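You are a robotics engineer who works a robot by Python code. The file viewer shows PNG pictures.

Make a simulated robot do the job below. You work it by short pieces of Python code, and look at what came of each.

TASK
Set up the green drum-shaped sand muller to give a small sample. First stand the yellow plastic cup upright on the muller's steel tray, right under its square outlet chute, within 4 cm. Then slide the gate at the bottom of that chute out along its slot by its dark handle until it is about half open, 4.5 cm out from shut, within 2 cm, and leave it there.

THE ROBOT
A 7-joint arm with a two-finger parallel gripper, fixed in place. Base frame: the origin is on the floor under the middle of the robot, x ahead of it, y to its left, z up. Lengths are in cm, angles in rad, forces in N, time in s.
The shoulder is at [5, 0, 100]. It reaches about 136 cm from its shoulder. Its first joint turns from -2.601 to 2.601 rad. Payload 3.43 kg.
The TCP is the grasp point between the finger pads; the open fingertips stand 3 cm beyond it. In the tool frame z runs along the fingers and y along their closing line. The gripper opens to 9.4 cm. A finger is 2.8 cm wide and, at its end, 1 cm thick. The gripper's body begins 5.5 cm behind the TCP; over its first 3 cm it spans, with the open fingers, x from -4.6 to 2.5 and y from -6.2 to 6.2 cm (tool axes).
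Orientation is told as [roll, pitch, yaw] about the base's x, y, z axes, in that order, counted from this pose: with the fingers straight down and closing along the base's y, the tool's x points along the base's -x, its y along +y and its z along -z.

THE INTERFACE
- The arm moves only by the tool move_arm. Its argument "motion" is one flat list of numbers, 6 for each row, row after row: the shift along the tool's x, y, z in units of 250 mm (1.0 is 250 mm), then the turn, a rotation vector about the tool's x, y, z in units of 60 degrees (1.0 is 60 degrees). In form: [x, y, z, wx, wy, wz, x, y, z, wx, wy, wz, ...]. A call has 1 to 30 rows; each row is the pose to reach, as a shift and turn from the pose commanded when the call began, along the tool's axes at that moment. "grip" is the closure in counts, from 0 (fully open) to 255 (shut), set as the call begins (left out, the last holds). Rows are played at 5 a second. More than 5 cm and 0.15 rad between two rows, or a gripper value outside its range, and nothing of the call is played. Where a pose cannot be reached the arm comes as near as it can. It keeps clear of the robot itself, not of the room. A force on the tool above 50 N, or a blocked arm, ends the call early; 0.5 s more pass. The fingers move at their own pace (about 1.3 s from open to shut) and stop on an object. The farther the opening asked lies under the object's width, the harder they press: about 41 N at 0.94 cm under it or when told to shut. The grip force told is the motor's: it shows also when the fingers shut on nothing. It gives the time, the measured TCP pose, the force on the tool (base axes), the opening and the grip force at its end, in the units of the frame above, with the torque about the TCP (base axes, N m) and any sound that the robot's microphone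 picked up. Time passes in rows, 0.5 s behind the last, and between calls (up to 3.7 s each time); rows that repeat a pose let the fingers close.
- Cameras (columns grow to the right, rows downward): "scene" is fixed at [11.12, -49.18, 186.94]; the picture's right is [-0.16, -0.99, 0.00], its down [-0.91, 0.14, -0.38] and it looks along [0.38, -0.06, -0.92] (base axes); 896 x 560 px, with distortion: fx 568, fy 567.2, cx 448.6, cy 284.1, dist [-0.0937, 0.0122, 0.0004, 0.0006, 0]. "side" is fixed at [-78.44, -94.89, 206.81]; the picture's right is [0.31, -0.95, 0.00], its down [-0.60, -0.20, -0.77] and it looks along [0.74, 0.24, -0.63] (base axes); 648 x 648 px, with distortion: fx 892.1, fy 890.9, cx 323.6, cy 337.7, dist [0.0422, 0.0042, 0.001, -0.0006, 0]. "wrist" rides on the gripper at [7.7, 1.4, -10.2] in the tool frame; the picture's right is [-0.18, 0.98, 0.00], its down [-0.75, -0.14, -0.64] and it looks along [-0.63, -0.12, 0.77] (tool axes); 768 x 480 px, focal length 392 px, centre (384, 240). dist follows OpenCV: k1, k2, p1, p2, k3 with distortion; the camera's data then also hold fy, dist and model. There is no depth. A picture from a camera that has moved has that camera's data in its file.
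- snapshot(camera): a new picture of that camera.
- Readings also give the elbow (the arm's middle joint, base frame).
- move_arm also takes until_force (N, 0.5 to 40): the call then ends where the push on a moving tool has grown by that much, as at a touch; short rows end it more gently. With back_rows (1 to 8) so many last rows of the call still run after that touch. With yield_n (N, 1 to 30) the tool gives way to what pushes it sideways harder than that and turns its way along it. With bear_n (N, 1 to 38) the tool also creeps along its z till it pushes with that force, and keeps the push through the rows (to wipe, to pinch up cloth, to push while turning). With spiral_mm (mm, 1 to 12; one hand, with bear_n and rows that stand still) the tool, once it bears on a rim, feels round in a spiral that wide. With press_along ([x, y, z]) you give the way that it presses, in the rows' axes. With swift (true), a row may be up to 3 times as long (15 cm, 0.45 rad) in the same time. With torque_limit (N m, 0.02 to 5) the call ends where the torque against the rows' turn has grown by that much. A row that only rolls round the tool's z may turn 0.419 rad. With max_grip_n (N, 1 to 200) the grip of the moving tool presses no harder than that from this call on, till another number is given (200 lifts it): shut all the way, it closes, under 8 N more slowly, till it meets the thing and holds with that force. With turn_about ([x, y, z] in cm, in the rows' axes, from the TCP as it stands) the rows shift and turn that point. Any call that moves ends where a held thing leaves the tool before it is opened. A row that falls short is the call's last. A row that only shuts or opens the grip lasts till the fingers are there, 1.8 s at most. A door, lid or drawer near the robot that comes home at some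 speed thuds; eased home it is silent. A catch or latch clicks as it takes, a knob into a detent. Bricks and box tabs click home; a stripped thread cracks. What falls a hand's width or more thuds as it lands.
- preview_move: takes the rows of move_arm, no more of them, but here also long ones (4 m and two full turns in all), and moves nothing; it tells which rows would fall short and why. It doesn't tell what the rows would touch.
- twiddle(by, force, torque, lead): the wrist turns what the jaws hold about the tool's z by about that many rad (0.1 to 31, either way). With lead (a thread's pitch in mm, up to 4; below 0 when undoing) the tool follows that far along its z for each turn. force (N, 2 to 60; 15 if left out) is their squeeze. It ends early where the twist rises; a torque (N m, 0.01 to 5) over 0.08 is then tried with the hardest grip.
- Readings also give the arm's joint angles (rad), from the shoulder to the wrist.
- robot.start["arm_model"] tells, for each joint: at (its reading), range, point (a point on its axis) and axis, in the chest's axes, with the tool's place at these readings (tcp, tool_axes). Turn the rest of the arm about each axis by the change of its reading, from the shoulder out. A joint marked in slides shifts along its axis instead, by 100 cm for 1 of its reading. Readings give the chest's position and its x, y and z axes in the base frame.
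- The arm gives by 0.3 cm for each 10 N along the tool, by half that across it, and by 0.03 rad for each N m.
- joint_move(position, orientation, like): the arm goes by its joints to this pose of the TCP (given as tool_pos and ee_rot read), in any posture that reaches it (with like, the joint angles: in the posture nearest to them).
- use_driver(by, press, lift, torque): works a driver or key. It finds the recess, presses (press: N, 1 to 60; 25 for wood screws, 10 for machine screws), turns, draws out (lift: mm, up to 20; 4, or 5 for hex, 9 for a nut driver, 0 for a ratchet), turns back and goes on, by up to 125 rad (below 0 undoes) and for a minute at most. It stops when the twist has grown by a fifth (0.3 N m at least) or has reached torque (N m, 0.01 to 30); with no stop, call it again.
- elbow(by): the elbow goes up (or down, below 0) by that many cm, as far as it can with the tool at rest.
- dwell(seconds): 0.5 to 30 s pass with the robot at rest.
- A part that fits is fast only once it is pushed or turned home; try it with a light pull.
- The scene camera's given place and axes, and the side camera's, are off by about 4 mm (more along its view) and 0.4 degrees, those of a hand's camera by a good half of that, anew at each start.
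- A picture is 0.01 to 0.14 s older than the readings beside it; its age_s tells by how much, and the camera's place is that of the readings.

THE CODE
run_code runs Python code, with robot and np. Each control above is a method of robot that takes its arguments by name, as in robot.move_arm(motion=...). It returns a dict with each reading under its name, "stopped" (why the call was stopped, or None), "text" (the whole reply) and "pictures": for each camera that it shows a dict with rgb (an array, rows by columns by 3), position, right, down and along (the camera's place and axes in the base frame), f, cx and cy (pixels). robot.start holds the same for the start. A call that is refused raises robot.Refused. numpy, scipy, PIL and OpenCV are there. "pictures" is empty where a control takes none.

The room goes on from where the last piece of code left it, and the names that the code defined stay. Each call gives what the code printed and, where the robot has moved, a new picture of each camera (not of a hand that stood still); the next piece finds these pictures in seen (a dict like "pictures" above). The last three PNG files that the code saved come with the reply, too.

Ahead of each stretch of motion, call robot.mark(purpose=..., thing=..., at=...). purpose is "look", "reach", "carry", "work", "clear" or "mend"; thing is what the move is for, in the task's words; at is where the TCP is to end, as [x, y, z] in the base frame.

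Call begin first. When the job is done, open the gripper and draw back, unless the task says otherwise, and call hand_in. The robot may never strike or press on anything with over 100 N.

Request:
begin()

```text
The code runs in /workdir/runs/start0.
clock: 0.0
tool_pos: [74.94, -64.35, 116.96]
ee_rot: [0.001, -0.001, 0.001]
wrist_force: [-0.5, -0.1, 0.9]
torque: [-0.03, -0.01, 0.01]
width: 9.41
gripper_force: 0.0
joint angles: [0.744, 1.941, 0.223, 0.295, 0.0, -1.941, -0.744]
elbow: [68.24, -57.87, 133.36]
chest position: [-0.05, -0.03, 99.94]
chest axes: [[1.0, 0.0, 0.0], [0.0, 1.0, 0.0], [0.0, 0.0, 1.0]]
at 0 s; pictures: scene, wrist, side
```

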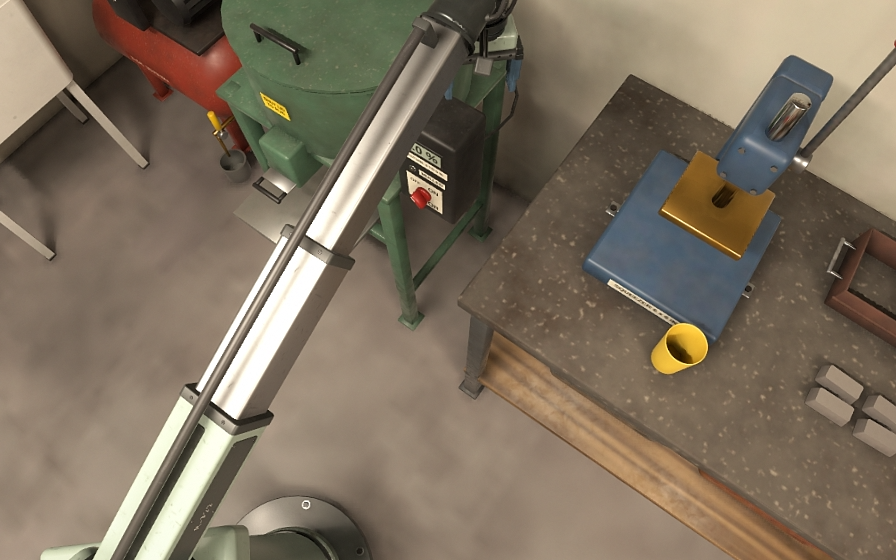

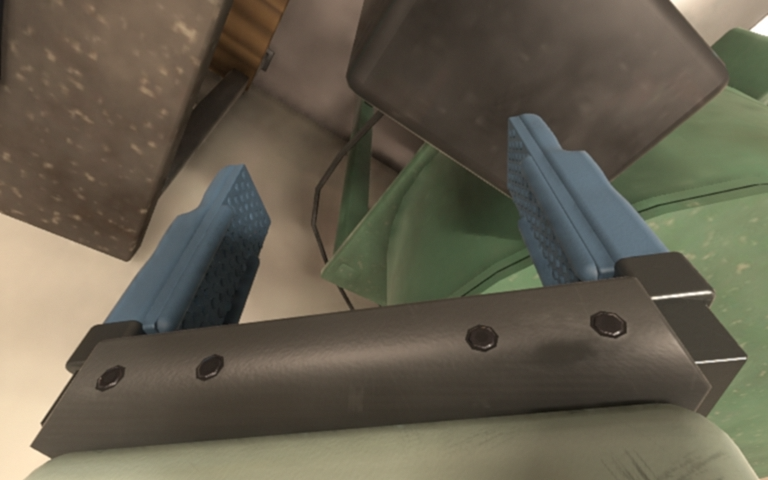

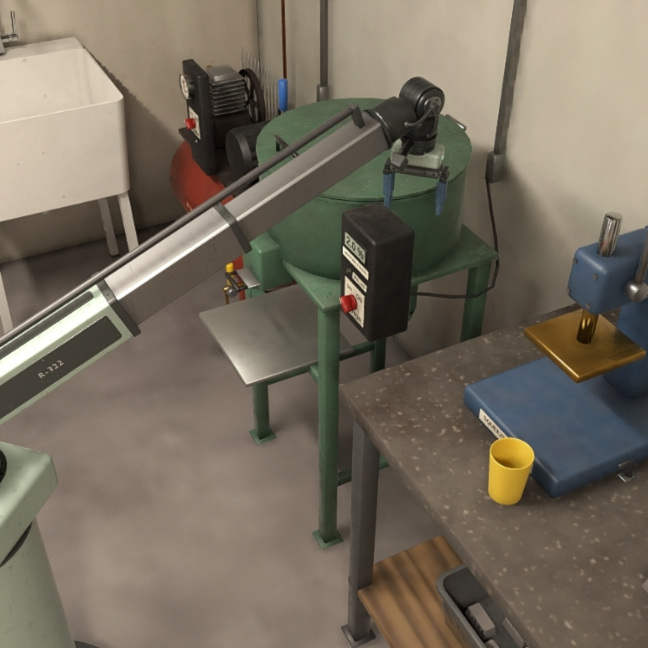

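```python
import cv2, pprint
from PIL import Image
S=robot.start
for k,v in S.items():
    if k!='pictures': print(k, v)
for k,p in S['pictures'].items():
    print(k,{a:(b if a!='rgb' else b.shape) for a,b in p.items()})
def crop(p,x0,y0,x1,y1,s,name,grid=20):
    im=p['rgb'][y0:y1,x0:x1]
    im=cv2.resize(im,None,fx=s,fy=s,interpolation=cv2.INTER_CUBIC).copy()
    for x in range((x0//grid+1)*grid,x1,grid):
        X=int((x-x0+0.5)*s); cv2.line(im,(X,0),(X,8),(255,255,0),1); cv2.putText(im,str(x),(X-12,20),0,0.4,(255,255,0),1)
    for y in range((y0//grid+1)*grid,y1,grid):
        Y=int((y-y0+0.5)*s); cv2.line(im,(0,Y),(8,Y),(255,255,0),1); cv2.putText(im,str(y),(10,Y+4),0,0.4,(255,255,0),1)
    Image.fromarray(im).save(name)
P0=S['pictures']
crop(P0['scene'],210,100,370,260,6,'a.png')
crop(P0['side'],180,220,360,400,6,'b.png')
```

```text
stopped None
text clock: 0.0
tool_pos: [74.94, -64.35, 116.96]
ee_rot: [0.001, -0.001, 0.001]
wrist_force: [-0.5, -0.1, 0.9]
torque: [-0.03, -0.01, 0.01]
width: 9.41
gripper_force: 0.0
joint angles: [0.744, 1.941, 0.223, 0.295, 0.0, -1.941, -0.744]
elbow: [68.24, -57.87, 133.36]
chest position: [-0.05, -0.03, 99.94]
chest axes: [[1.0, 0.0, 0.0], [0.0, 1.0, 0.0], [0.0, 0.0, 1.0]]
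clock 0.0
tool_pos [74.94, -64.35, 116.96]
ee_rot [0.001, -0.001, 0.001]
wrist_force [-0.5, -0.1, 0.9]
torque [-0.03, -0.01, 0.01]
width 9.41
gripper_force 0.0
joint angles [0.744, 1.941, 0.223, 0.295, 0.0, -1.941, -0.744]
elbow [68.24, -57.87, 133.36]
chest position [-0.05, -0.03, 99.94]
chest axes [[1.0, 0.0, 0.0], [0.0, 1.0, 0.0], [0.0, 0.0, 1.0]]
arm_model {'at': [0.74334, 1.94098, 0.2241, 0.29548, 0.0, -1.94081, -0.74334], 'range': [[-2.56563, 2.56563], [0.66323, 2.40855], [0.0, 0.33161], [0.0, 0.33161], [-2.86234, 2.86234], [-2.00713, 2.00713], [-3.00197, 3.00197]], 'point': [[5.0, 0.0, -13.0], [5.0, 0.0, 0.0], [46.46, -38.11, 21.85], [68.11, -58.01, 33.26], [68.11, -58.01, 33.26], [74.98, -64.32, 36.88], [74.98, -64.32, 30.38]], 'axis': [[0.0, 0.0, -1.0], [-0.6767, -0.7362, 0.0], [0.6864, -0.6309, 0.3618], [0.6864, -0.6309, 0.3618], [0.6864, -0.6309, 0.3618], [-0.6767, -0.7362, 0.0], [0.0, -0.0001, -1.0]], 'slides': [False, False, True, True, False, False, False], 'tcp': [74.98, -64.32, 16.88], 'tool_axes': [[-1.0, 0.0, 0.0], [0.0, 1.0, -0.0001], [0.0, -0.0001, -1.0]]}
scene {'position': array([ 11.12, -49.18, 186.94]), 'right': array([-0.1555, -0.9878,  0.    ]), 'down': array([-0.912 ,  0.1436, -0.3842]), 'along': array([ 0.3795, -0.0598, -0.9233]), 'f': 568.0, 'cx': 448.6, 'cy': 284.1, 'fy': 567.2, 'dist': array([-0.0937,  0.0122,  0.0004,  0.0006,  0.    ]), 'model': 'radial', 'age_s': 0.053, 'rgb': (560, 896, 3)}
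wrist {'position': array([ 67.26, -62.86, 127.13]), 'right': array([ 1.834e-01,  9.830e-01, -7.000e-04]), 'down': array([ 0.7539, -0.1402,  0.6418]), 'along': array([ 0.6308, -0.1183, -0.7669]), 'f': 392.0, 'cx': 384.0, 'cy': 240.0, 'age_s': 0.036, 'rgb': (480, 768, 3)}
side {'position': array([-78.44, -94.89, 206.81]), 'right': array([ 0.3093, -0.9509,  0.    ]), 'down': array([-0.6025, -0.196 , -0.7737]), 'along': array([ 0.7358,  0.2393, -0.6335]), 'f': 892.1, 'cx': 323.6, 'cy': 337.7, 'fy': 890.9, 'dist': array([ 0.0422,  0.0042,  0.001 , -0.0006,  0.    ]), 'model': 'radial', 'age_s': 0.095, 'rgb': (648, 648, 3)}
at 0 s; pictures: a.png, b.png
```

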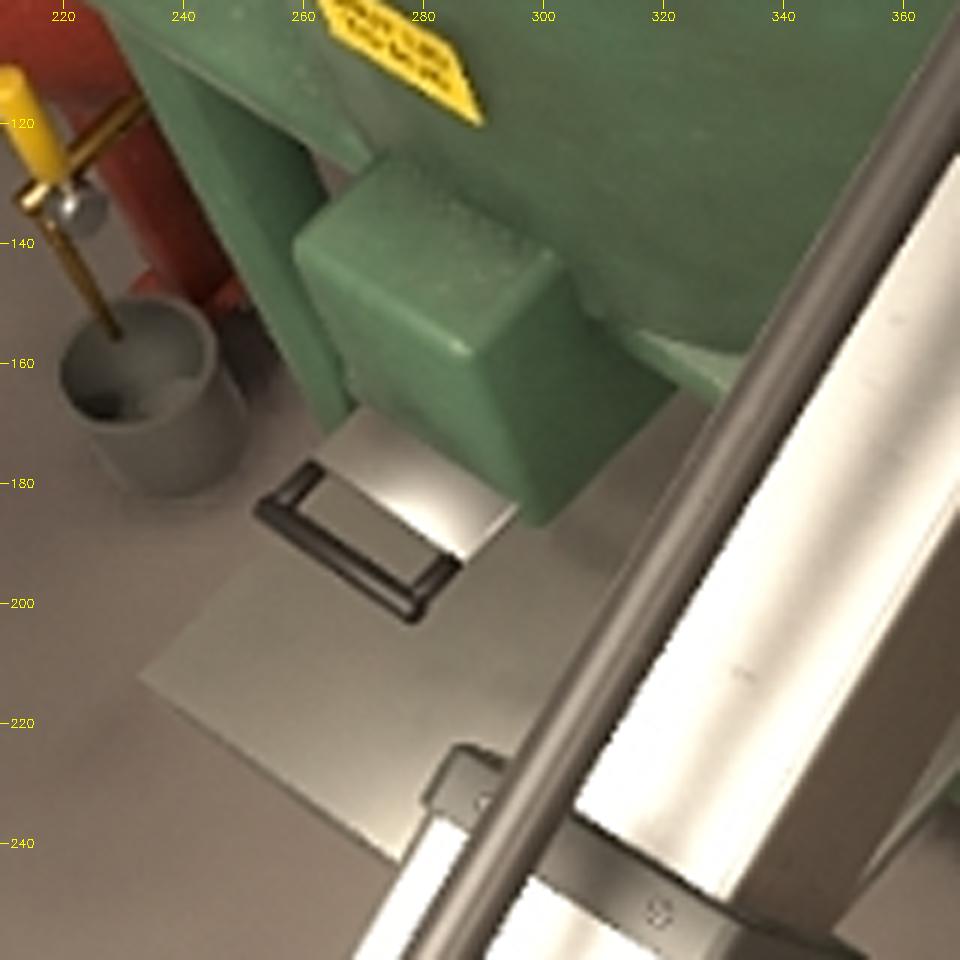

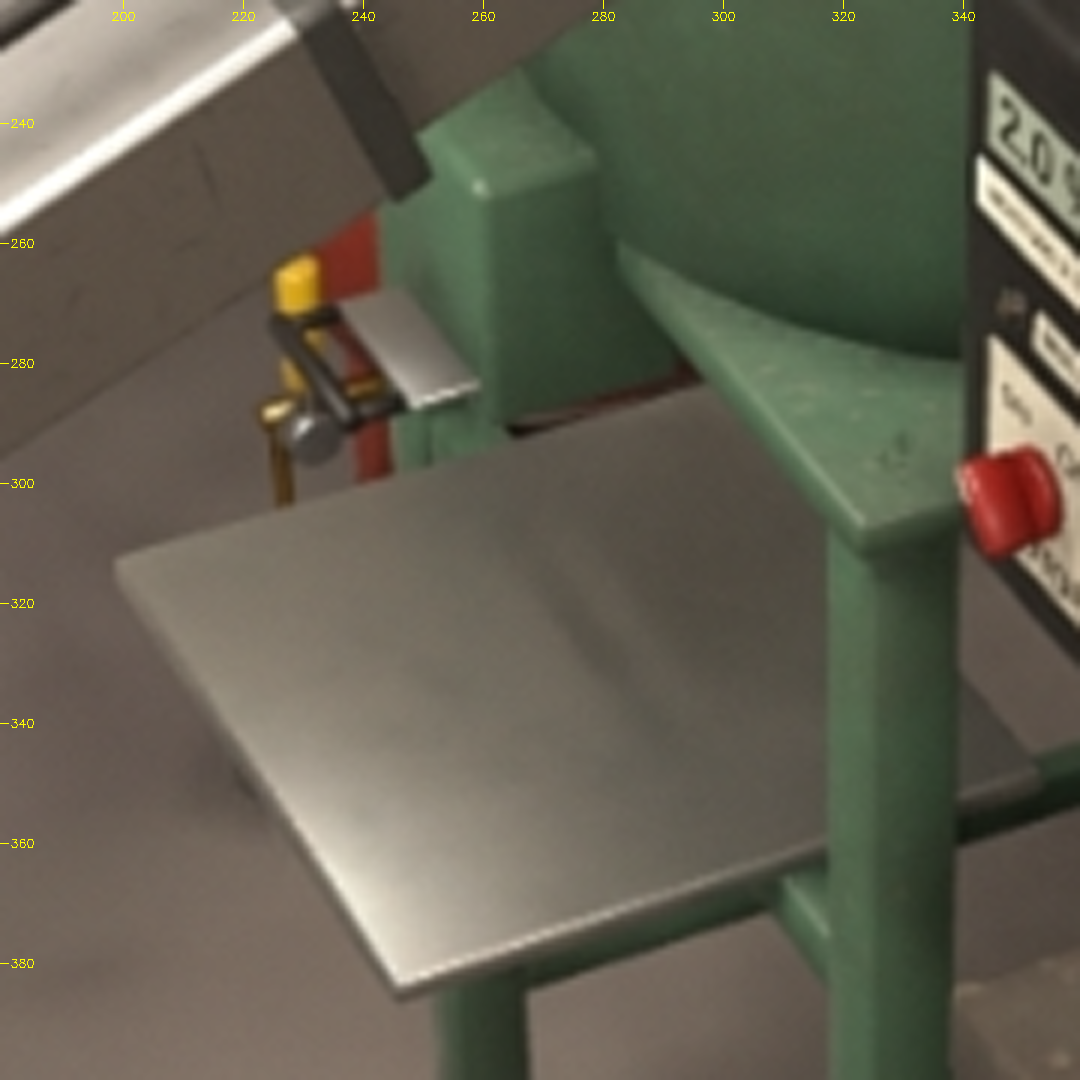

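```python
def ray(p,u,v):
    K=np.array([[p['f'],0,p['cx']],[0,p.get('fy',p['f']),p['cy']],[0,0,1.]])
    d=np.array(p.get('dist',np.zeros(5)),float)
    x,y=cv2.undistortPoints(np.array([[[u,v]]],float),K,d)[0,0]
    r=x*np.array(p['right'])+y*np.array(p['down'])+np.array(p['along'])
    return np.array(p['position'],float), r/np.linalg.norm(r)
def proj(p,X):
    X=np.atleast_2d(X)-np.array(p['position'])
    c=np.stack([X@p['right'],X@p['down'],X@p['along']],1)
    K=np.array([[p['f'],0,p['cx']],[0,p.get('fy',p['f']),p['cy']],[0,0,1.]])
    d=np.array(p.get('dist',np.zeros(5)),float)
    return cv2.projectPoints(c,np.zeros(3),np.zeros(3),K,d)[0][:,0]
def tri(*obs):
    A=np.zeros((3,3));b=np.zeros(3);rs=[]
    for p,u,v in obs:
        o,r=ray(p,u,v);M=np.eye(3)-np.outer(r,r);A+=M;b+=M@o;rs.append((o,M))
    X=np.linalg.solve(A,b)
    return X.round(2),[round(float(np.linalg.norm(M@(X-o))),2) for o,M in rs]
def onz(p,u,v,z):
    o,r=ray(p,u,v);return (o+r*(z-o[2])/r[2]).round(2)
sc,sd=P0['scene'],P0['side']
fa=lambda x,y:(sc,210+x/6-.5,100+y/6-.5)
fb=lambda x,y:(sd,180+x/6-.5,220+y/6-.5)
for n,a,b in [('chute top near',(462,347),(480,187)),('chute top back',(555,255),(592,153)),('chute bottom near',(535,528),(497,427)),('gate corner',(464,561),(418,405)),('gate root',(519,508),(477,385)),('gate root far',(360,405),(398,287)),('handle near',(415,612),(348,420)),('handle far',(262,508),(277,322)),('tray far corner',(138,677),(117,565))]:
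    print(n,tri(fa(*a),fb(*b)))
crop(P0['scene'],630,300,730,400,9,'a.png',10)
crop(P0['side'],460,420,560,520,9,'b.png',10)
```

```text
chute top near (array([ 84.67, -26.28,  89.18]), [0.36, 0.36])
chute top back (array([ 87.73, -29.81,  89.58]), [0.32, 0.32])
chute bottom near (array([ 85.08, -26.09,  77.06]), [0.19, 0.19])
gate corner (array([ 82.4 , -23.88,  79.53]), [0.23, 0.23])
gate root (array([ 83.99, -25.98,  79.96]), [0.38, 0.38])
gate root far (array([ 89.98, -20.08,  79.52]), [0.34, 0.34])
handle near (array([ 80.16, -21.95,  79.93]), [0.38, 0.38])
handle far (array([ 85.96, -16.32,  79.59]), [0.3, 0.3])
tray far corner (array([92.13, -4.56, 59.55]), [0.39, 0.39])
at 0 s; pictures: a.png, b.png
```

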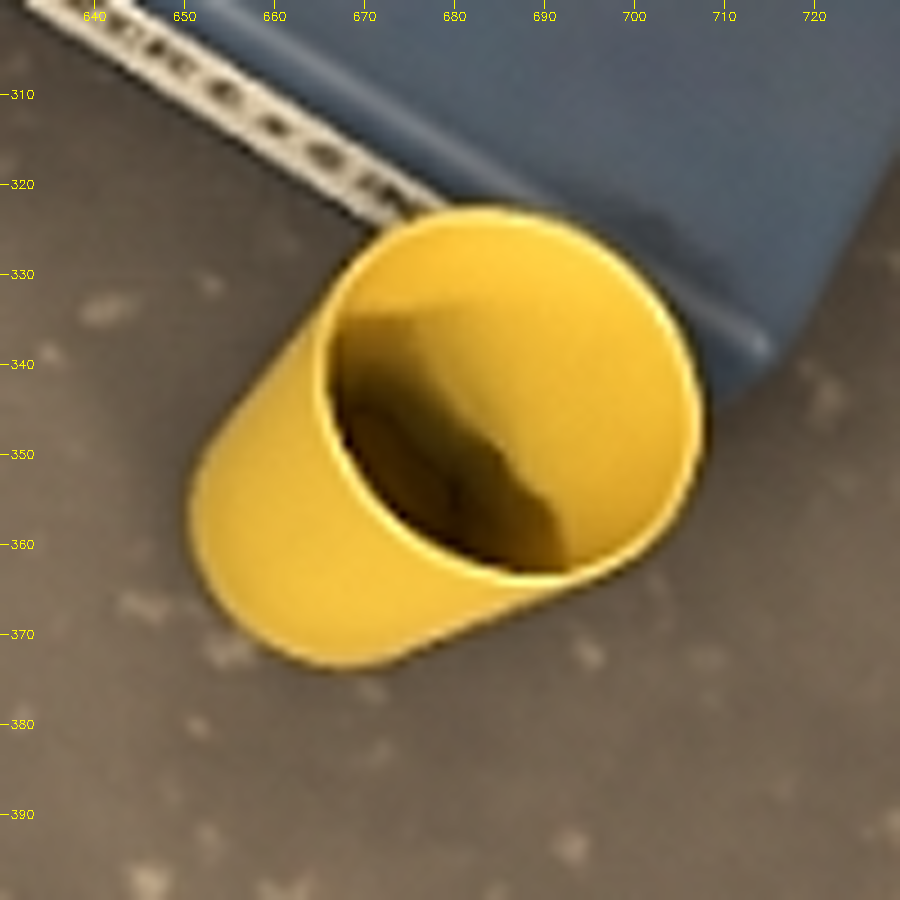

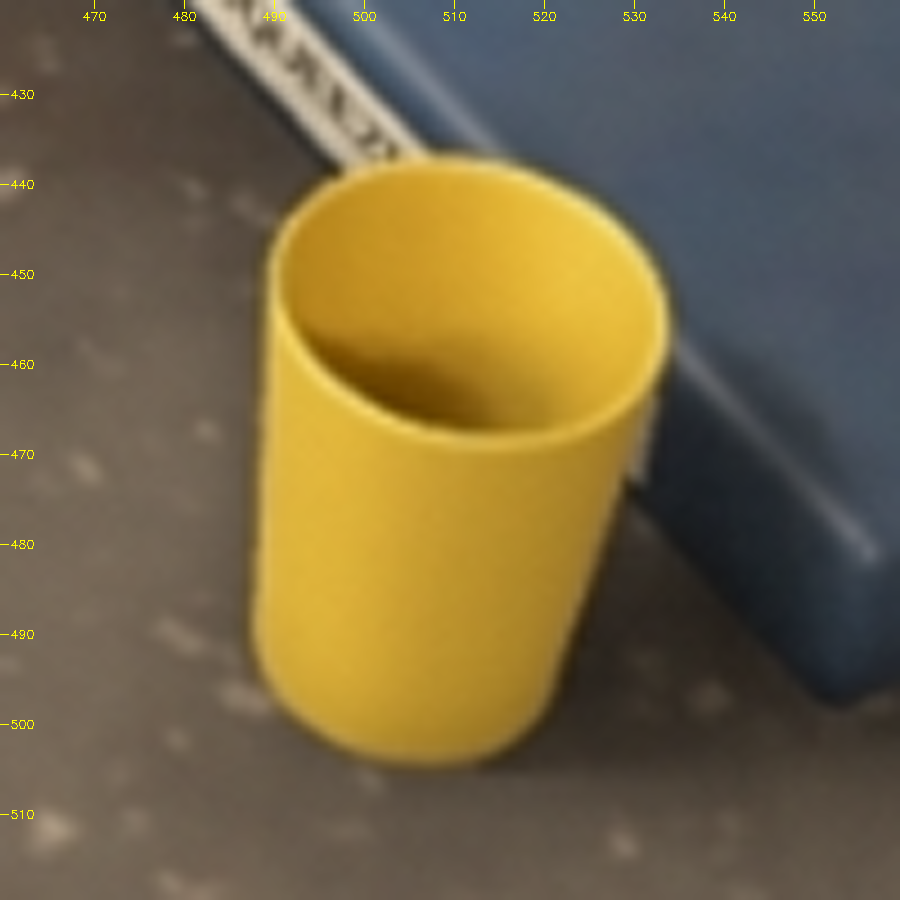

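```python
from scipy.optimize import least_squares
fa=lambda x,y:(sc,630+x/9-.5,300+y/9-.5)
fb=lambda x,y:(sd,460+x/9-.5,420+y/9-.5)
rim=[fa(*q) for q in [(480,205),(314,370),(704,420),(540,588),(380,530),(640,275),(360,258),(660,540)]]+[fb(*q) for q in [(430,154),(269,275),(670,325),(500,451),(340,400),(600,205),(320,190),(620,420)]]
bot=[fa(*q) for q in [(188,515),(345,669),(230,620),(205,583),(280,655)]]+[fb(*q) for q in [(254,640),(430,767),(300,725),(530,730),(360,756),(490,757)]]
def res(x):
    cx,cy,zt,rt,zb,rb=x
    out=[]
    for l,z,r in((rim,zt,rt),(bot,zb,rb)):
        for p,u,v in l:
            o,d=ray(p,u,v);q=o+d*(z-o[2])/d[2]
            out.append(np.hypot(q[0]-cx,q[1]-cy)-r)
    return out
r=least_squares(res,[30,-95,95,3.7,85,3]);print(r.x.round(2),np.round(r.fun,2))
cup=r.x
print('bench corner',tri((sc,458,301),(sd,340,387)))
print('bench far', onz(sc,631,75,cup[4]), onz(sc,830,560,cup[4]))
print('blue corners',tri((sc,585,263),(sd,467,387)),tri((sc,714,338),(sd,556,481)))
print('red knob',tri((sc,420,199),(sd,346,304)))
print('tray',onz(sd,246,384,59.5),onz(sd,353,348,59.5),onz(sd,199,314,59.5))
print('foot',tri((sc,411,322),(sd,328,539)))
crop(P0['scene'],360,40,540,250,5,'a.png')
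crop(P0['side'],300,160,510,360,5,'b.png')
```

```text
[ 31.47 -92.98  95.55   3.78  85.18   2.64] [ 0.22 -0.2   0.16 -0.24 -0.19  0.29 -0.05 -0.02 -0.02  0.2  -0.32  0.12
  0.27 -0.22  0.05 -0.07 -0.06 -0.06 -0.25 -0.24 -0.22  0.44  0.    0.28
 -0.    0.12 -0.  ]
bench corner (array([ 49.23, -56.94,  84.95]), [0.09, 0.09])
bench far [  99.04 -106.49   85.18] [  -7.55 -112.05   85.18]
blue corners (array([ 51.33, -81.7 ,  90.01]), [0.15, 0.15]) (array([  32.84, -101.1 ,   89.97]), [0.29, 0.29])
red knob (array([ 69.15, -52.36,  90.73]), [0.4, 0.4])
tray [ 69.73 -26.71  59.5 ] [ 91.02 -47.72  59.5 ] [91.88 -4.24 59.5 ]
foot (array([ 76.03, -46.09,  -0.55]), [0.09, 0.09])
at 0 s; pictures: a.png, b.png
```

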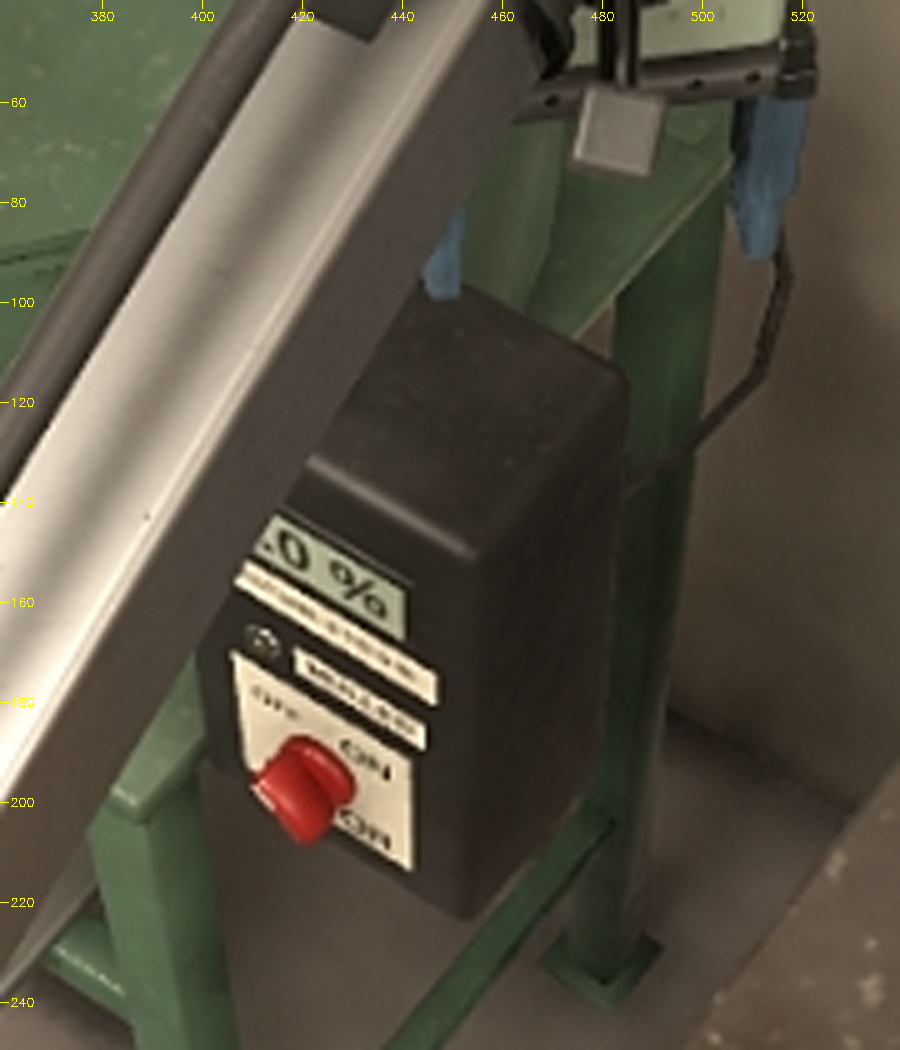

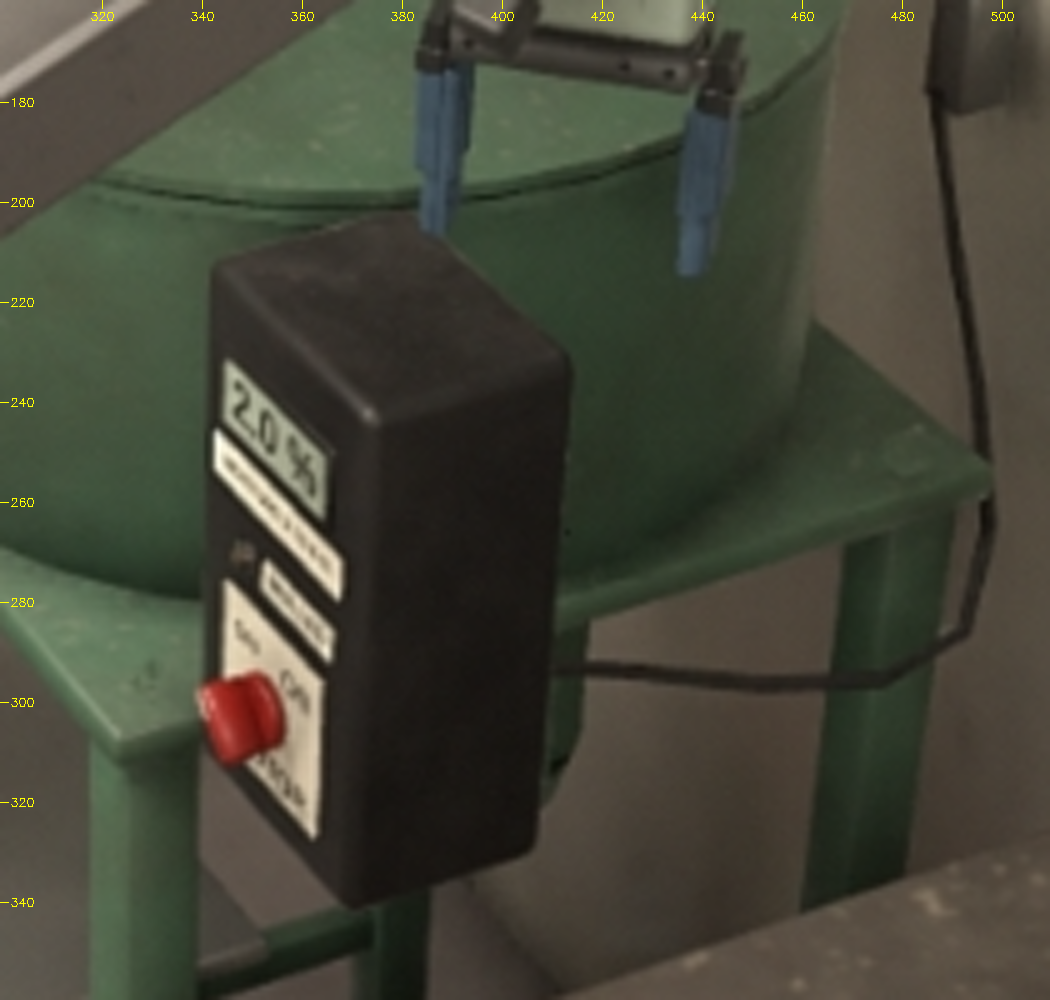

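```python
from scipy.spatial.transform import Rotation as Rot, Slerp
R0=np.diag([-1.,1,-1])
def poseof(r):
    return np.array(r['tool_pos'],float), Rot.from_euler('xyz',r['ee_rot']).as_matrix()@R0
p,R=poseof(S)
def marked(pic,pts,col=(255,0,255)):
    q=dict(pic);im=pic['rgb'].copy()
    for u,v in proj(pic,np.array(pts)):
        if 0<=round(u)<im.shape[1] and 0<=round(v)<im.shape[0]: im[int(round(v)),int(round(u))]=col
    q['rgb']=im;return q
T=lambda *a:p+R@np.array(a,float)
pts=[T(0,0,0),T(0,5.2,3),T(0,-5.2,3),T(7.7,1.4,-10.2),T(0,0,-20),T(0,0,-13.5)]
crop(marked(sd,pts),340,60,480,230,6,'a.png')
crop(marked(sc,pts),400,0,540,120,7,'b.png')
crop(sc,245,75,305,135,14,'c.png')
fa=lambda x,y:(sc,360+x/5-.5,40+y/5-.5)
fb=lambda x,y:(sd,300+x/5-.5,160+y/5-.5)
for n,a,b in [('box top near',(470,552),(372,415)),('box top left',(310,460),(218,270)),('box top back',(625,378),(568,355)),('box bottom',(467,918),(355,905)),('deck corner',(128,800),(122,745)),('tip L',(443,297),(433,234)),('tip R',(758,257),(690,274))]:
    print(n,tri(fa(*a),fb(*b)))
print(pts[1],pts[2])
print('ram top',tri((sc,800,101),(sd,613,217)),'pivot',tri((sc,801,163),(sd,634,292)),'gold',tri((sc,660,210),(sd,525,330)),tri((sc,739,257),(sd,578,376)))
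```

```text
box top near (array([ 66.34, -58.52, 109.46]), [0.25, 0.25])
box top left (array([ 65.26, -52.93, 116.07]), [0.87, 0.87])
box top back (array([ 72.48, -64.9 , 109.76]), [0.17, 0.17])
box bottom (array([ 66.54, -58.64,  84.08]), [0.23, 0.23])
deck corner (array([ 74.44, -45.47,  83.93]), [0.23, 0.23])
tip L (array([ 73.59, -58.82, 113.63]), [0.18, 0.18])
tip R (array([ 73.57, -69.33, 113.77]), [0.17, 0.17])
[ 74.9377918  -59.14700221 113.965203  ] [ 74.94820219 -69.5469918  113.954803  ]
ram top (array([  51.66, -100.85,  131.95]), [0.2, 0.2]) pivot (array([  49.09, -106.74,  120.47]), [0.33, 0.33]) gold (array([ 51.79, -90.74, 106.32]), [0.2, 0.2]) (array([  41.44, -100.87,  106.77]), [0.1, 0.1])
at 0 s; pictures: a.png, b.png, c.png
```

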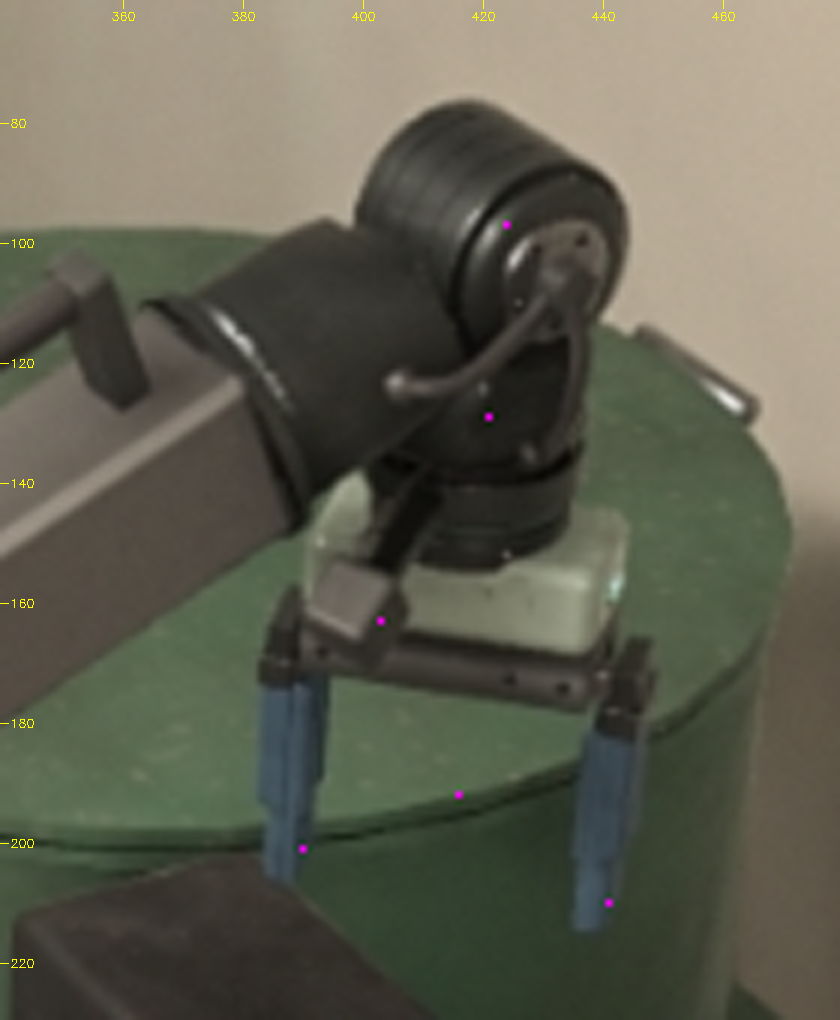

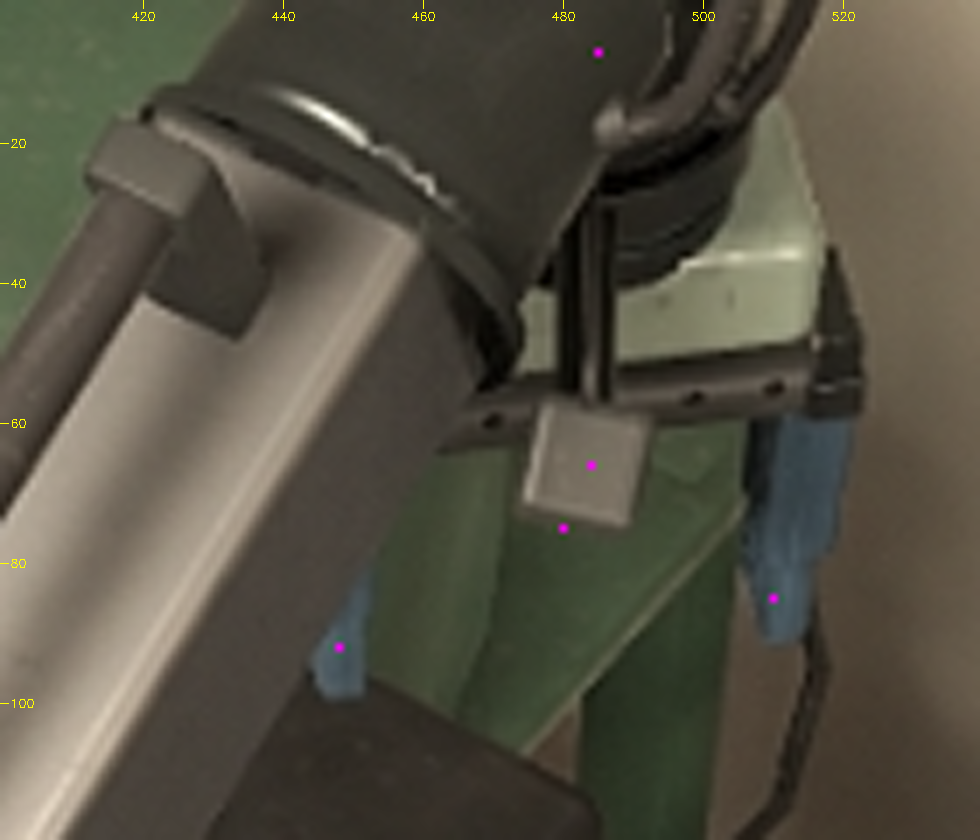

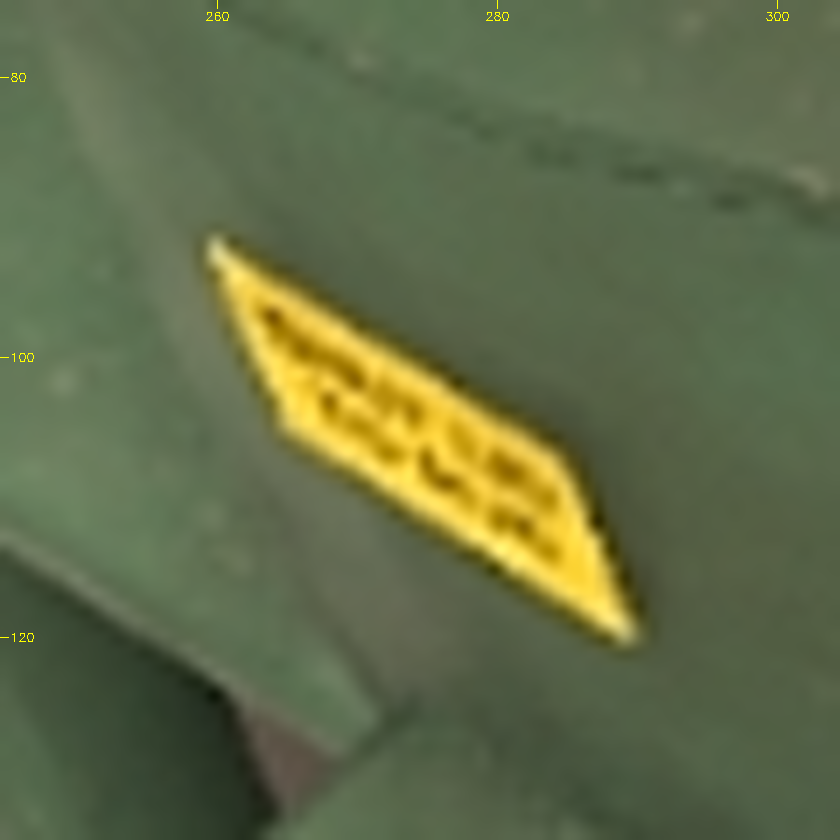

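```python
def Rt(az,pit,roll=0):
    a,p=np.radians([az,pit])
    z=np.array([np.cos(p)*np.cos(a),np.cos(p)*np.sin(a),-np.sin(p)]);y=np.array([-np.sin(a),np.cos(a),0]);x=np.cross(y,z)
    return np.stack([x,y,z],1)@Rot.from_euler('z',roll,degrees=True).as_matrix()
SH=np.array([5,0,100.])
def ik(p,R):
    w=p-20*R[:,2];d=w-SH;L=np.linalg.norm(d);d/=L
    az=np.arctan2(d[1],d[0]);el=np.arcsin(d[2])
    rt=np.array([np.sin(az),-np.cos(az),0]);up=np.cross(rt,d)
    z=R[:,2];j6=-np.arccos(z@d)
    ax=-np.cross(d,z);ax/=np.linalg.norm(ax)
    j5=np.arctan2(np.cross(rt,ax)@d,rt@ax)
    j7=np.arctan2(np.cross(-ax,R[:,1])@z,-ax@R[:,1])
    return np.array([-az,el+np.pi/2,L,j5,j6,j7]),w,d,up,ax
print(ik(p,R)[0])
def box(o,az,a,b,z): # o: corner, a: range along inward dir, b: range along left dir
    c,s=np.cos(np.radians(az)),np.sin(np.radians(az))
    return (np.array([o[0],o[1],0.]),np.array([[c,s,0],[-s,c,0],[0,0,1]]),np.array([a[0],b[0],z[0]]),np.array([a[1],b[1],z[1]]))
AZ=-44.6
ENV=dict(bench=box((49.2,-56.9),AZ,(0,70),(-160,0),(0,85.1)),blue=box((51.4,-81.4),-43.6,(0,32),(-27.6,0),(85,90.2)),
 gold=box((51.8,-90.7),AZ,(0,15),(-15,0),(104,107)),head=box((51.7,-100.9),AZ,(-5,22),(-7,5),(112,133)),
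 ctl=box((66.2,-58.5),AZ,(-3,10),(0,13),(84,110)),deck=box((74.3,-45.5),AZ,(0,52),(0,52),(82,84.2)),leg=box((74.3,-45.5),AZ,(0,5),(0,5),(0,84)),
 drum=box((74.3,-45.5),AZ,(0,52),(3,49),(84,113)),
 chute=box((84.5,-26.3),AZ,(0,10),(0,10),(77,89.6)),gate=box((84.5,-26.3),AZ,(-6.7,0),(0,9.5),(79.1,80.4)),tray=box((69.8,-26.8),AZ,(0,30),(0,31.6),(58.5,59.6)))
def spheres(p,R,cupoff=None):
    q,w,d,up,ax=ik(p,R);out=[]
    for y in(-5.2,5.2):
        for z in(2.5,0,-2.5,-5):
            for x in(-.9,.9): out.append(('finger',p+R@[x,y,z],.55 if z>1 else 1))
    for x in(-4.1,2):
        for y in(-5.7,-3,0,3,5.7):
            for z in(-6,-8,-10.5): out.append(('body',p+R@[x,y,z],.5))
    out.append(('cam',p+R@[8.4,1.5,-11],2))
    for z in(-13,-16): out.append(('flange',p+R@[0,0,z],3.8))
    out.append(('wrist',w,5.5))
    for s in range(6,50,4): out.append(('arm',w-s*d,5.5))
    for s in range(12,50,4): out.append(('cable',w-s*d+8*up,2))
    if cupoff is not None:
        for o,r in cupoff: out.append(('cup',p+R@o,r))
    return out
def clear(p,R,cupoff=None,n=1):
    o=[]
    for nm,c,r in spheres(p,R,cupoff):
        for k,(O,M,lo,hi) in ENV.items():
            l=M@(c-O);o.append((round(float(np.linalg.norm(np.maximum(0,np.maximum(lo-l,l-hi)))-r),1),nm,k))
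    o.sort();u=[];s=set()
    for e in o:
        if e[1:] not in s: s.add(e[1:]);u.append(e)
        if len(u)>=n:break
    return u
def bez(P,t):
    P=[np.array(a,float) for a in P]
    while len(P)>1:P=[(1-t)*a+t*b for a,b in zip(P,P[1:])]
    return P[0]
def ease(t,a=.25):
    t=np.clip(t,0,1);v=1/(1-a)
    return v*t*t/(2*a) if t<a else (1-v*(1-t)**2/(2*a) if t>1-a else v*(t-a/2))
def rows(path,p,R):
    m=[];lp,lR=p,R;ms=ma=0
    for q,Q in path:
        m+=list(R.T@(q-p)/25)+list(Rot.from_matrix(R.T@Q).as_rotvec()/(np.pi/3))
        ms=max(ms,np.linalg.norm(q-lp));ma=max(ma,Rot.from_matrix(lR.T@Q).magnitude());lp,lR=q,Q
    print('max step',round(ms,2),round(ma,3))
    return [float(x) for x in m]
def show(path,cupoff=None):
    for q,Q in path: print(q.round(1),ik(q,Q)[0].round(2),clear(q,Q,cupoff,2))
def slerp(A,B,t): return A@Rot.from_rotvec(t*Rot.from_matrix(A.T@B).as_rotvec()).as_matrix()
for pit in(18,22,25,30):
    print(pit,'pick',clear(np.array([31.4,-93,92.5]),Rt(-60,pit),None,3))
    for az in(-30,-40):print('   place',az,clear(np.array([91.2,-26.1,67]),Rt(az,pit),None,4),ik(np.array([91.2,-26.1,67]),Rt(az,pit))[0].round(2))
Rg=Rt(-60,22);G=np.array([31.4,-93.0,92.5]);PG=G-10*Rg[:,2]
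N=18
path1=[(bez([p,[55,-68,117],PG-14*Rg[:,2]+[4,0,3],PG],ease(i/N)),slerp(R,Rg,ease(i/N))) for i in range(1,N+1)]
show(path1);m1=rows(path1,p,R);print(robot.preview_move(motion=m1)['text'])
```

```text
[ 7.44093213e-01  1.94169291e+00  1.01972294e+02  1.51612586e-03
 -1.94163554e+00 -7.44544232e-01]
18 pick [(0.8, 'cam', 'bench'), (2.5, 'finger', 'blue'), (5.2, 'finger', 'bench')]
   place -30 [(0.8, 'cam', 'tray'), (3.2, 'body', 'chute'), (3.7, 'wrist', 'gate'), (4.1, 'flange', 'gate')] [ 0.23  1.21 76.53 -1.68 -0.28  1.78]
   place -40 [(0.8, 'cam', 'tray'), (3.4, 'body', 'chute'), (4.2, 'wrist', 'gate'), (4.3, 'flange', 'gate')] [ 0.19  1.22 77.73 -1.56 -0.48  1.73]
22 pick [(1.7, 'cam', 'bench'), (2.6, 'finger', 'blue'), (5.1, 'finger', 'bench')]
   place -30 [(1.7, 'cam', 'tray'), (2.6, 'wrist', 'gate'), (2.7, 'body', 'chute'), (3.0, 'flange', 'gate')] [ 0.24  1.23 76.51 -1.36 -0.27  1.46]
   place -40 [(1.7, 'cam', 'tray'), (2.9, 'body', 'chute'), (3.0, 'wrist', 'gate'), (3.2, 'flange', 'gate')] [ 0.19  1.24 77.69 -1.38 -0.47  1.56]
25 pick [(2.4, 'cam', 'bench'), (2.7, 'finger', 'blue'), (5.0, 'finger', 'bench')]
   place -30 [(1.7, 'wrist', 'gate'), (2.2, 'flange', 'gate'), (2.3, 'body', 'chute'), (2.4, 'cam', 'tray')] [ 0.24  1.24 76.57 -1.13 -0.29  1.23]
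   place -40 [(2.2, 'wrist', 'gate'), (2.4, 'cam', 'tray'), (2.4, 'flange', 'gate'), (2.5, 'body', 'chute')] [ 0.2   1.25 77.72 -1.24 -0.48  1.43]
30 pick [(2.6, 'finger', 'blue'), (3.6, 'cam', 'bench'), (4.8, 'finger', 'bench')]
   place -30 [(0.3, 'wrist', 'gate'), (0.8, 'flange', 'gate'), (1.4, 'body', 'chute'), (2.8, 'body', 'gate')] [ 0.24  1.27 76.83 -0.82 -0.34  0.93]
   place -40 [(0.8, 'wrist', 'gate'), (1.0, 'flange', 'gate'), (1.9, 'body', 'chute'), (2.8, 'body', 'gate')] [ 0.2   1.27 77.92 -1.02 -0.5   1.22]
[ 74.4 -64.4 117. ] [  0.75   1.94 101.51   0.    -1.93  -0.74] [(3.9, 'finger', 'ctl'), (11.6, 'finger', 'drum')]
[ 72.9 -64.7 116.9] [ 7.6000e-01  1.9500e+00  1.0009e+02  1.0000e-02 -1.9100e+00 -7.3000e-01] [(3.7, 'finger', 'ctl'), (12.2, 'body', 'ctl')]
[ 70.3 -65.2 116.8] [ 7.900e-01  1.960e+00  9.768e+01  2.000e-02 -1.870e+00 -7.100e-01] [(3.4, 'finger', 'ctl'), (11.8, 'body', 'ctl')]
[ 66.6 -65.9 116.4] [ 8.300e-01  1.960e+00  9.425e+01  4.000e-02 -1.810e+00 -7.000e-01] [(3.1, 'finger', 'ctl'), (11.2, 'body', 'ctl')]
[ 61.8 -66.9 115.6] [ 8.800e-01  1.970e+00  8.997e+01  7.000e-02 -1.730e+00 -6.800e-01] [(4.4, 'finger', 'ctl'), (11.3, 'body', 'ctl')]
[ 56.8 -67.9 114.4] [ 0.94  1.97 85.69  0.1  -1.64 -0.66] [(7.9, 'finger', 'ctl'), (12.0, 'body', 'ctl')]
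[ 51.8 -69.1 113.1] [ 1.01  1.96 81.67  0.13 -1.55 -0.66] [(11.9, 'finger', 'ctl'), (14.0, 'body', 'ctl')]
[ 47.  -70.4 111.5] [ 1.08  1.95 78.03  0.18 -1.45 -0.65] [(15.3, 'finger', 'gold'), (16.2, 'finger', 'ctl')]
[ 42.4 -71.8 109.7] [ 1.14  1.93 74.89  0.22 -1.35 -0.65] [(16.2, 'finger', 'gold'), (18.8, 'finger', 'head')]
[ 38.3 -73.3 107.8] [ 1.21  1.9  72.32  0.28 -1.25 -0.66] [(18.1, 'finger', 'gold'), (18.9, 'finger', 'bench')]
[ 34.6 -75.  105.8] [ 1.27  1.86 70.37  0.33 -1.14 -0.67] [(17.0, 'finger', 'bench'), (19.5, 'finger', 'blue')]
[ 31.4 -76.8 103.7] [ 1.32  1.81 69.09  0.4  -1.02 -0.68] [(15.1, 'finger', 'bench'), (18.7, 'finger', 'blue')]
[ 29.  -78.8 101.7] [ 1.36  1.76 68.47  0.46 -0.9  -0.69] [(13.3, 'finger', 'bench'), (17.6, 'finger', 'blue')]
[ 27.4 -80.8  99.7] [ 1.38  1.71 68.5   0.52 -0.78 -0.69] [(11.6, 'finger', 'bench'), (15.5, 'body', 'bench')]
[ 26.7 -82.6  98.1] [ 1.39  1.67 68.96  0.58 -0.68 -0.7 ] [(10.3, 'finger', 'bench'), (13.2, 'cam', 'bench')]
[ 26.6 -83.9  97.1] [ 1.39  1.65 69.53  0.61 -0.61 -0.7 ] [(9.5, 'finger', 'bench'), (11.2, 'cam', 'bench')]
[ 26.7 -84.7  96.5] [ 1.39  1.63 69.97  0.63 -0.57 -0.7 ] [(9.0, 'finger', 'bench'), (9.9, 'cam', 'bench')]
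[ 26.8 -85.   96.2] [ 1.39  1.62 70.13  0.64 -0.55 -0.7 ] [(8.8, 'finger', 'bench'), (9.5, 'cam', 'bench')]
max step 5.29 0.114
every row is in reach
at 0 s; pictures: scene, wrist, side
```

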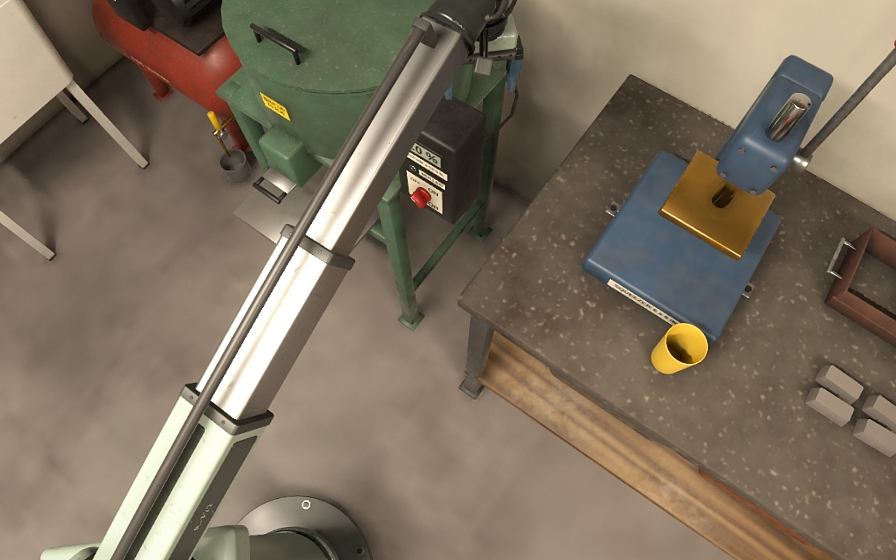

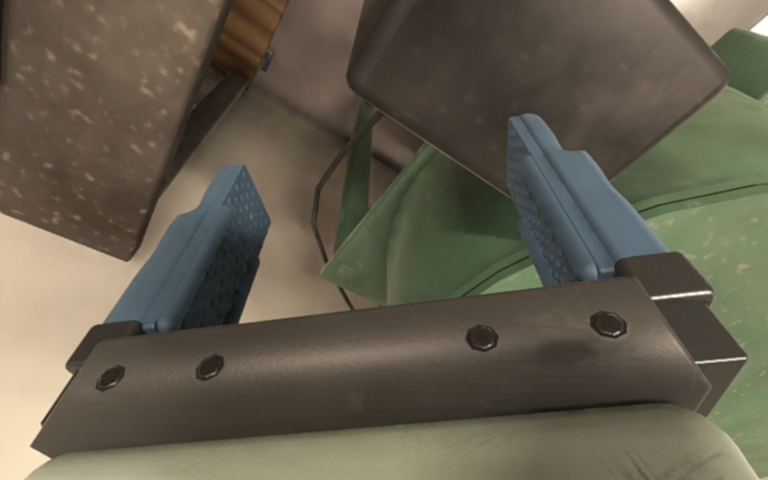

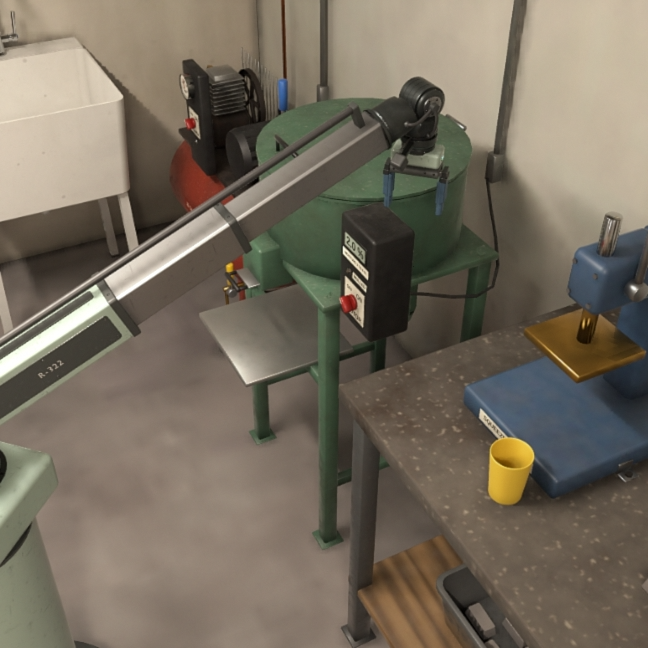

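```python
np.set_printoptions(suppress=True)
Rg=Rt(-60,23);G=np.array([31.4,-93.0,92.5]);PG=G-10*Rg[:,2]
N=22
path1=[(bez([p,[55,-68,119],PG-14*Rg[:,2]+[4,0,3],PG],ease(i/N)),slerp(R,Rg,ease(i/N))) for i in range(1,N+1)]
cmd=[p,R]
def go(path,**kw):
    global last
    last=robot.move_arm(motion=rows(path,*cmd),**kw)
    print(last['text'])
    if last['stopped']: cmd[:]=poseof(last)
    else: cmd[:]=path[-1]
    return last
robot.mark(purpose='reach',thing='yellow plastic cup',at=[float(x) for x in PG])
go(path1);print(PG,Rot.from_matrix(poseof(last)[1].T@Rg).as_rotvec())
```

```text
max step 4.31 0.093
clock: 4.7
tool_pos: [26.77, -84.93, 96.34]
ee_rot: [0.0, -1.167, -1.05]
wrist_force: [-0.6, -1.1, 1.0]
torque: [0.0, 0.02, 0.0]
width: 9.41
gripper_force: 0.0
joint angles: [1.389, 1.63, 0.072, 0.133, 0.607, -0.571, -0.668]
elbow: [15.77, -59.04, 103.74]
joints allow a turn about the tool's z of: [3.665, -2.269]
chest position: [-0.05, -0.03, 99.94]
chest axes: [[1.0, 0.0, 0.0], [0.0, 1.0, 0.0], [0.0, 0.0, 1.0]]
[ 26.79747573 -85.02819413  96.40731128] [-0.00257837 -0.0023706  -0.00109806]
at 5 s; pictures: scene, wrist, side
```

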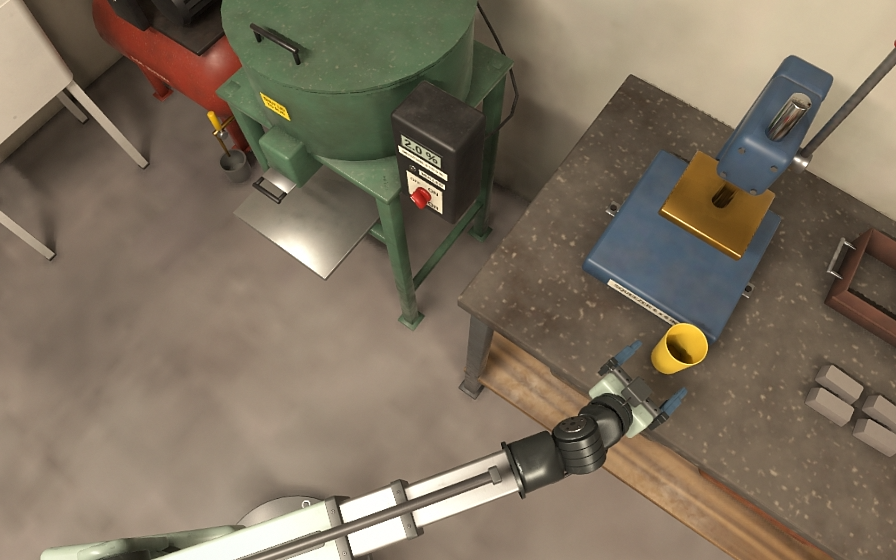

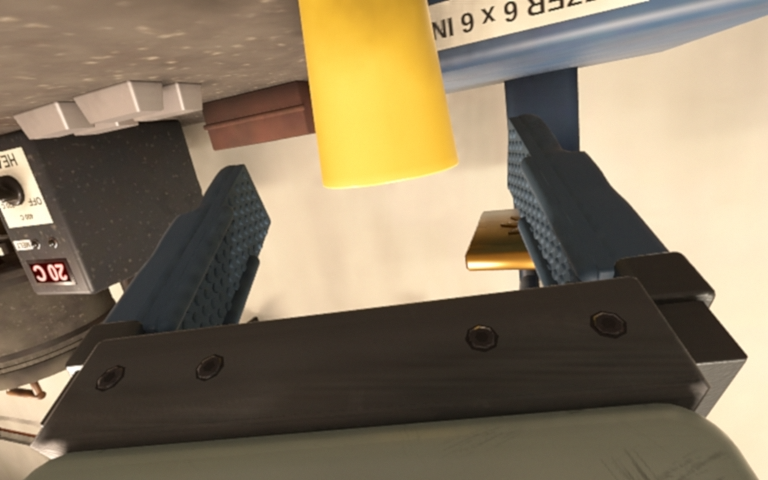

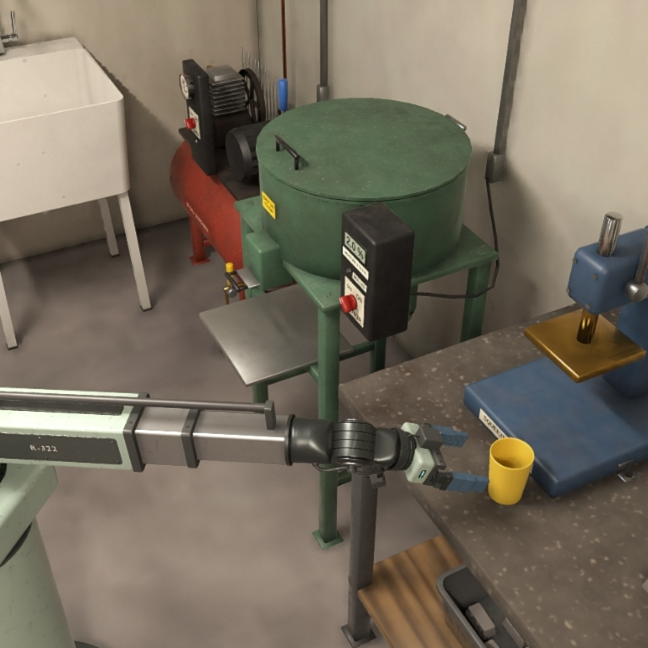

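```python
P1=dict(seen);w=P1['wrist']
def circ(c,r,n=60): return np.array([[c[0]+r*np.cos(a),c[1]+r*np.sin(a),c[2]] for a in np.linspace(0,2*np.pi,n)])
im=w['rgb'].copy()
for z,r in((95.5,3.75),(90.3,3.3),(85.1,2.85)):
    for u,v in proj(w,circ([31.4,-93,z],r)): cv2.circle(im,(int(u),int(v)),1,(255,0,255),-1)
Image.fromarray(im).save('a.png')
for nm,(a,b) in dict(rim=((324,186),(458,163)),low=((301,22),(426,2))).items():
    o,r1=ray(w,*a);o,r2=ray(w,*b)
    h1=r1[:2]/np.linalg.norm(r1[:2]);h2=r2[:2]/np.linalg.norm(r2[:2]);m=(h1+h2)/np.linalg.norm(h1+h2)
    D=np.linalg.norm(G[:2]-o[:2]);print(nm,o[:2]+m*D,D*np.sin(np.arccos(h1@h2)/2),o[2]+D*r1[2]/np.linalg.norm(r1[:2]),o[2]+D*r2[2]/np.linalg.norm(r2[:2]))
crop(P1['scene'],220,110,400,290,6,'b.png')
crop(P1['side'],180,210,360,390,6,'c.png')
```

```text
rim [ 31.34627509 -93.02569698] 3.7122976819698597 95.99997093135755 96.01722513452344
low [ 31.33526409 -93.03094146] 3.109566290405215 87.87019230058564 88.04717917516808
at 5 s; pictures: a.png, b.png, c.png
```

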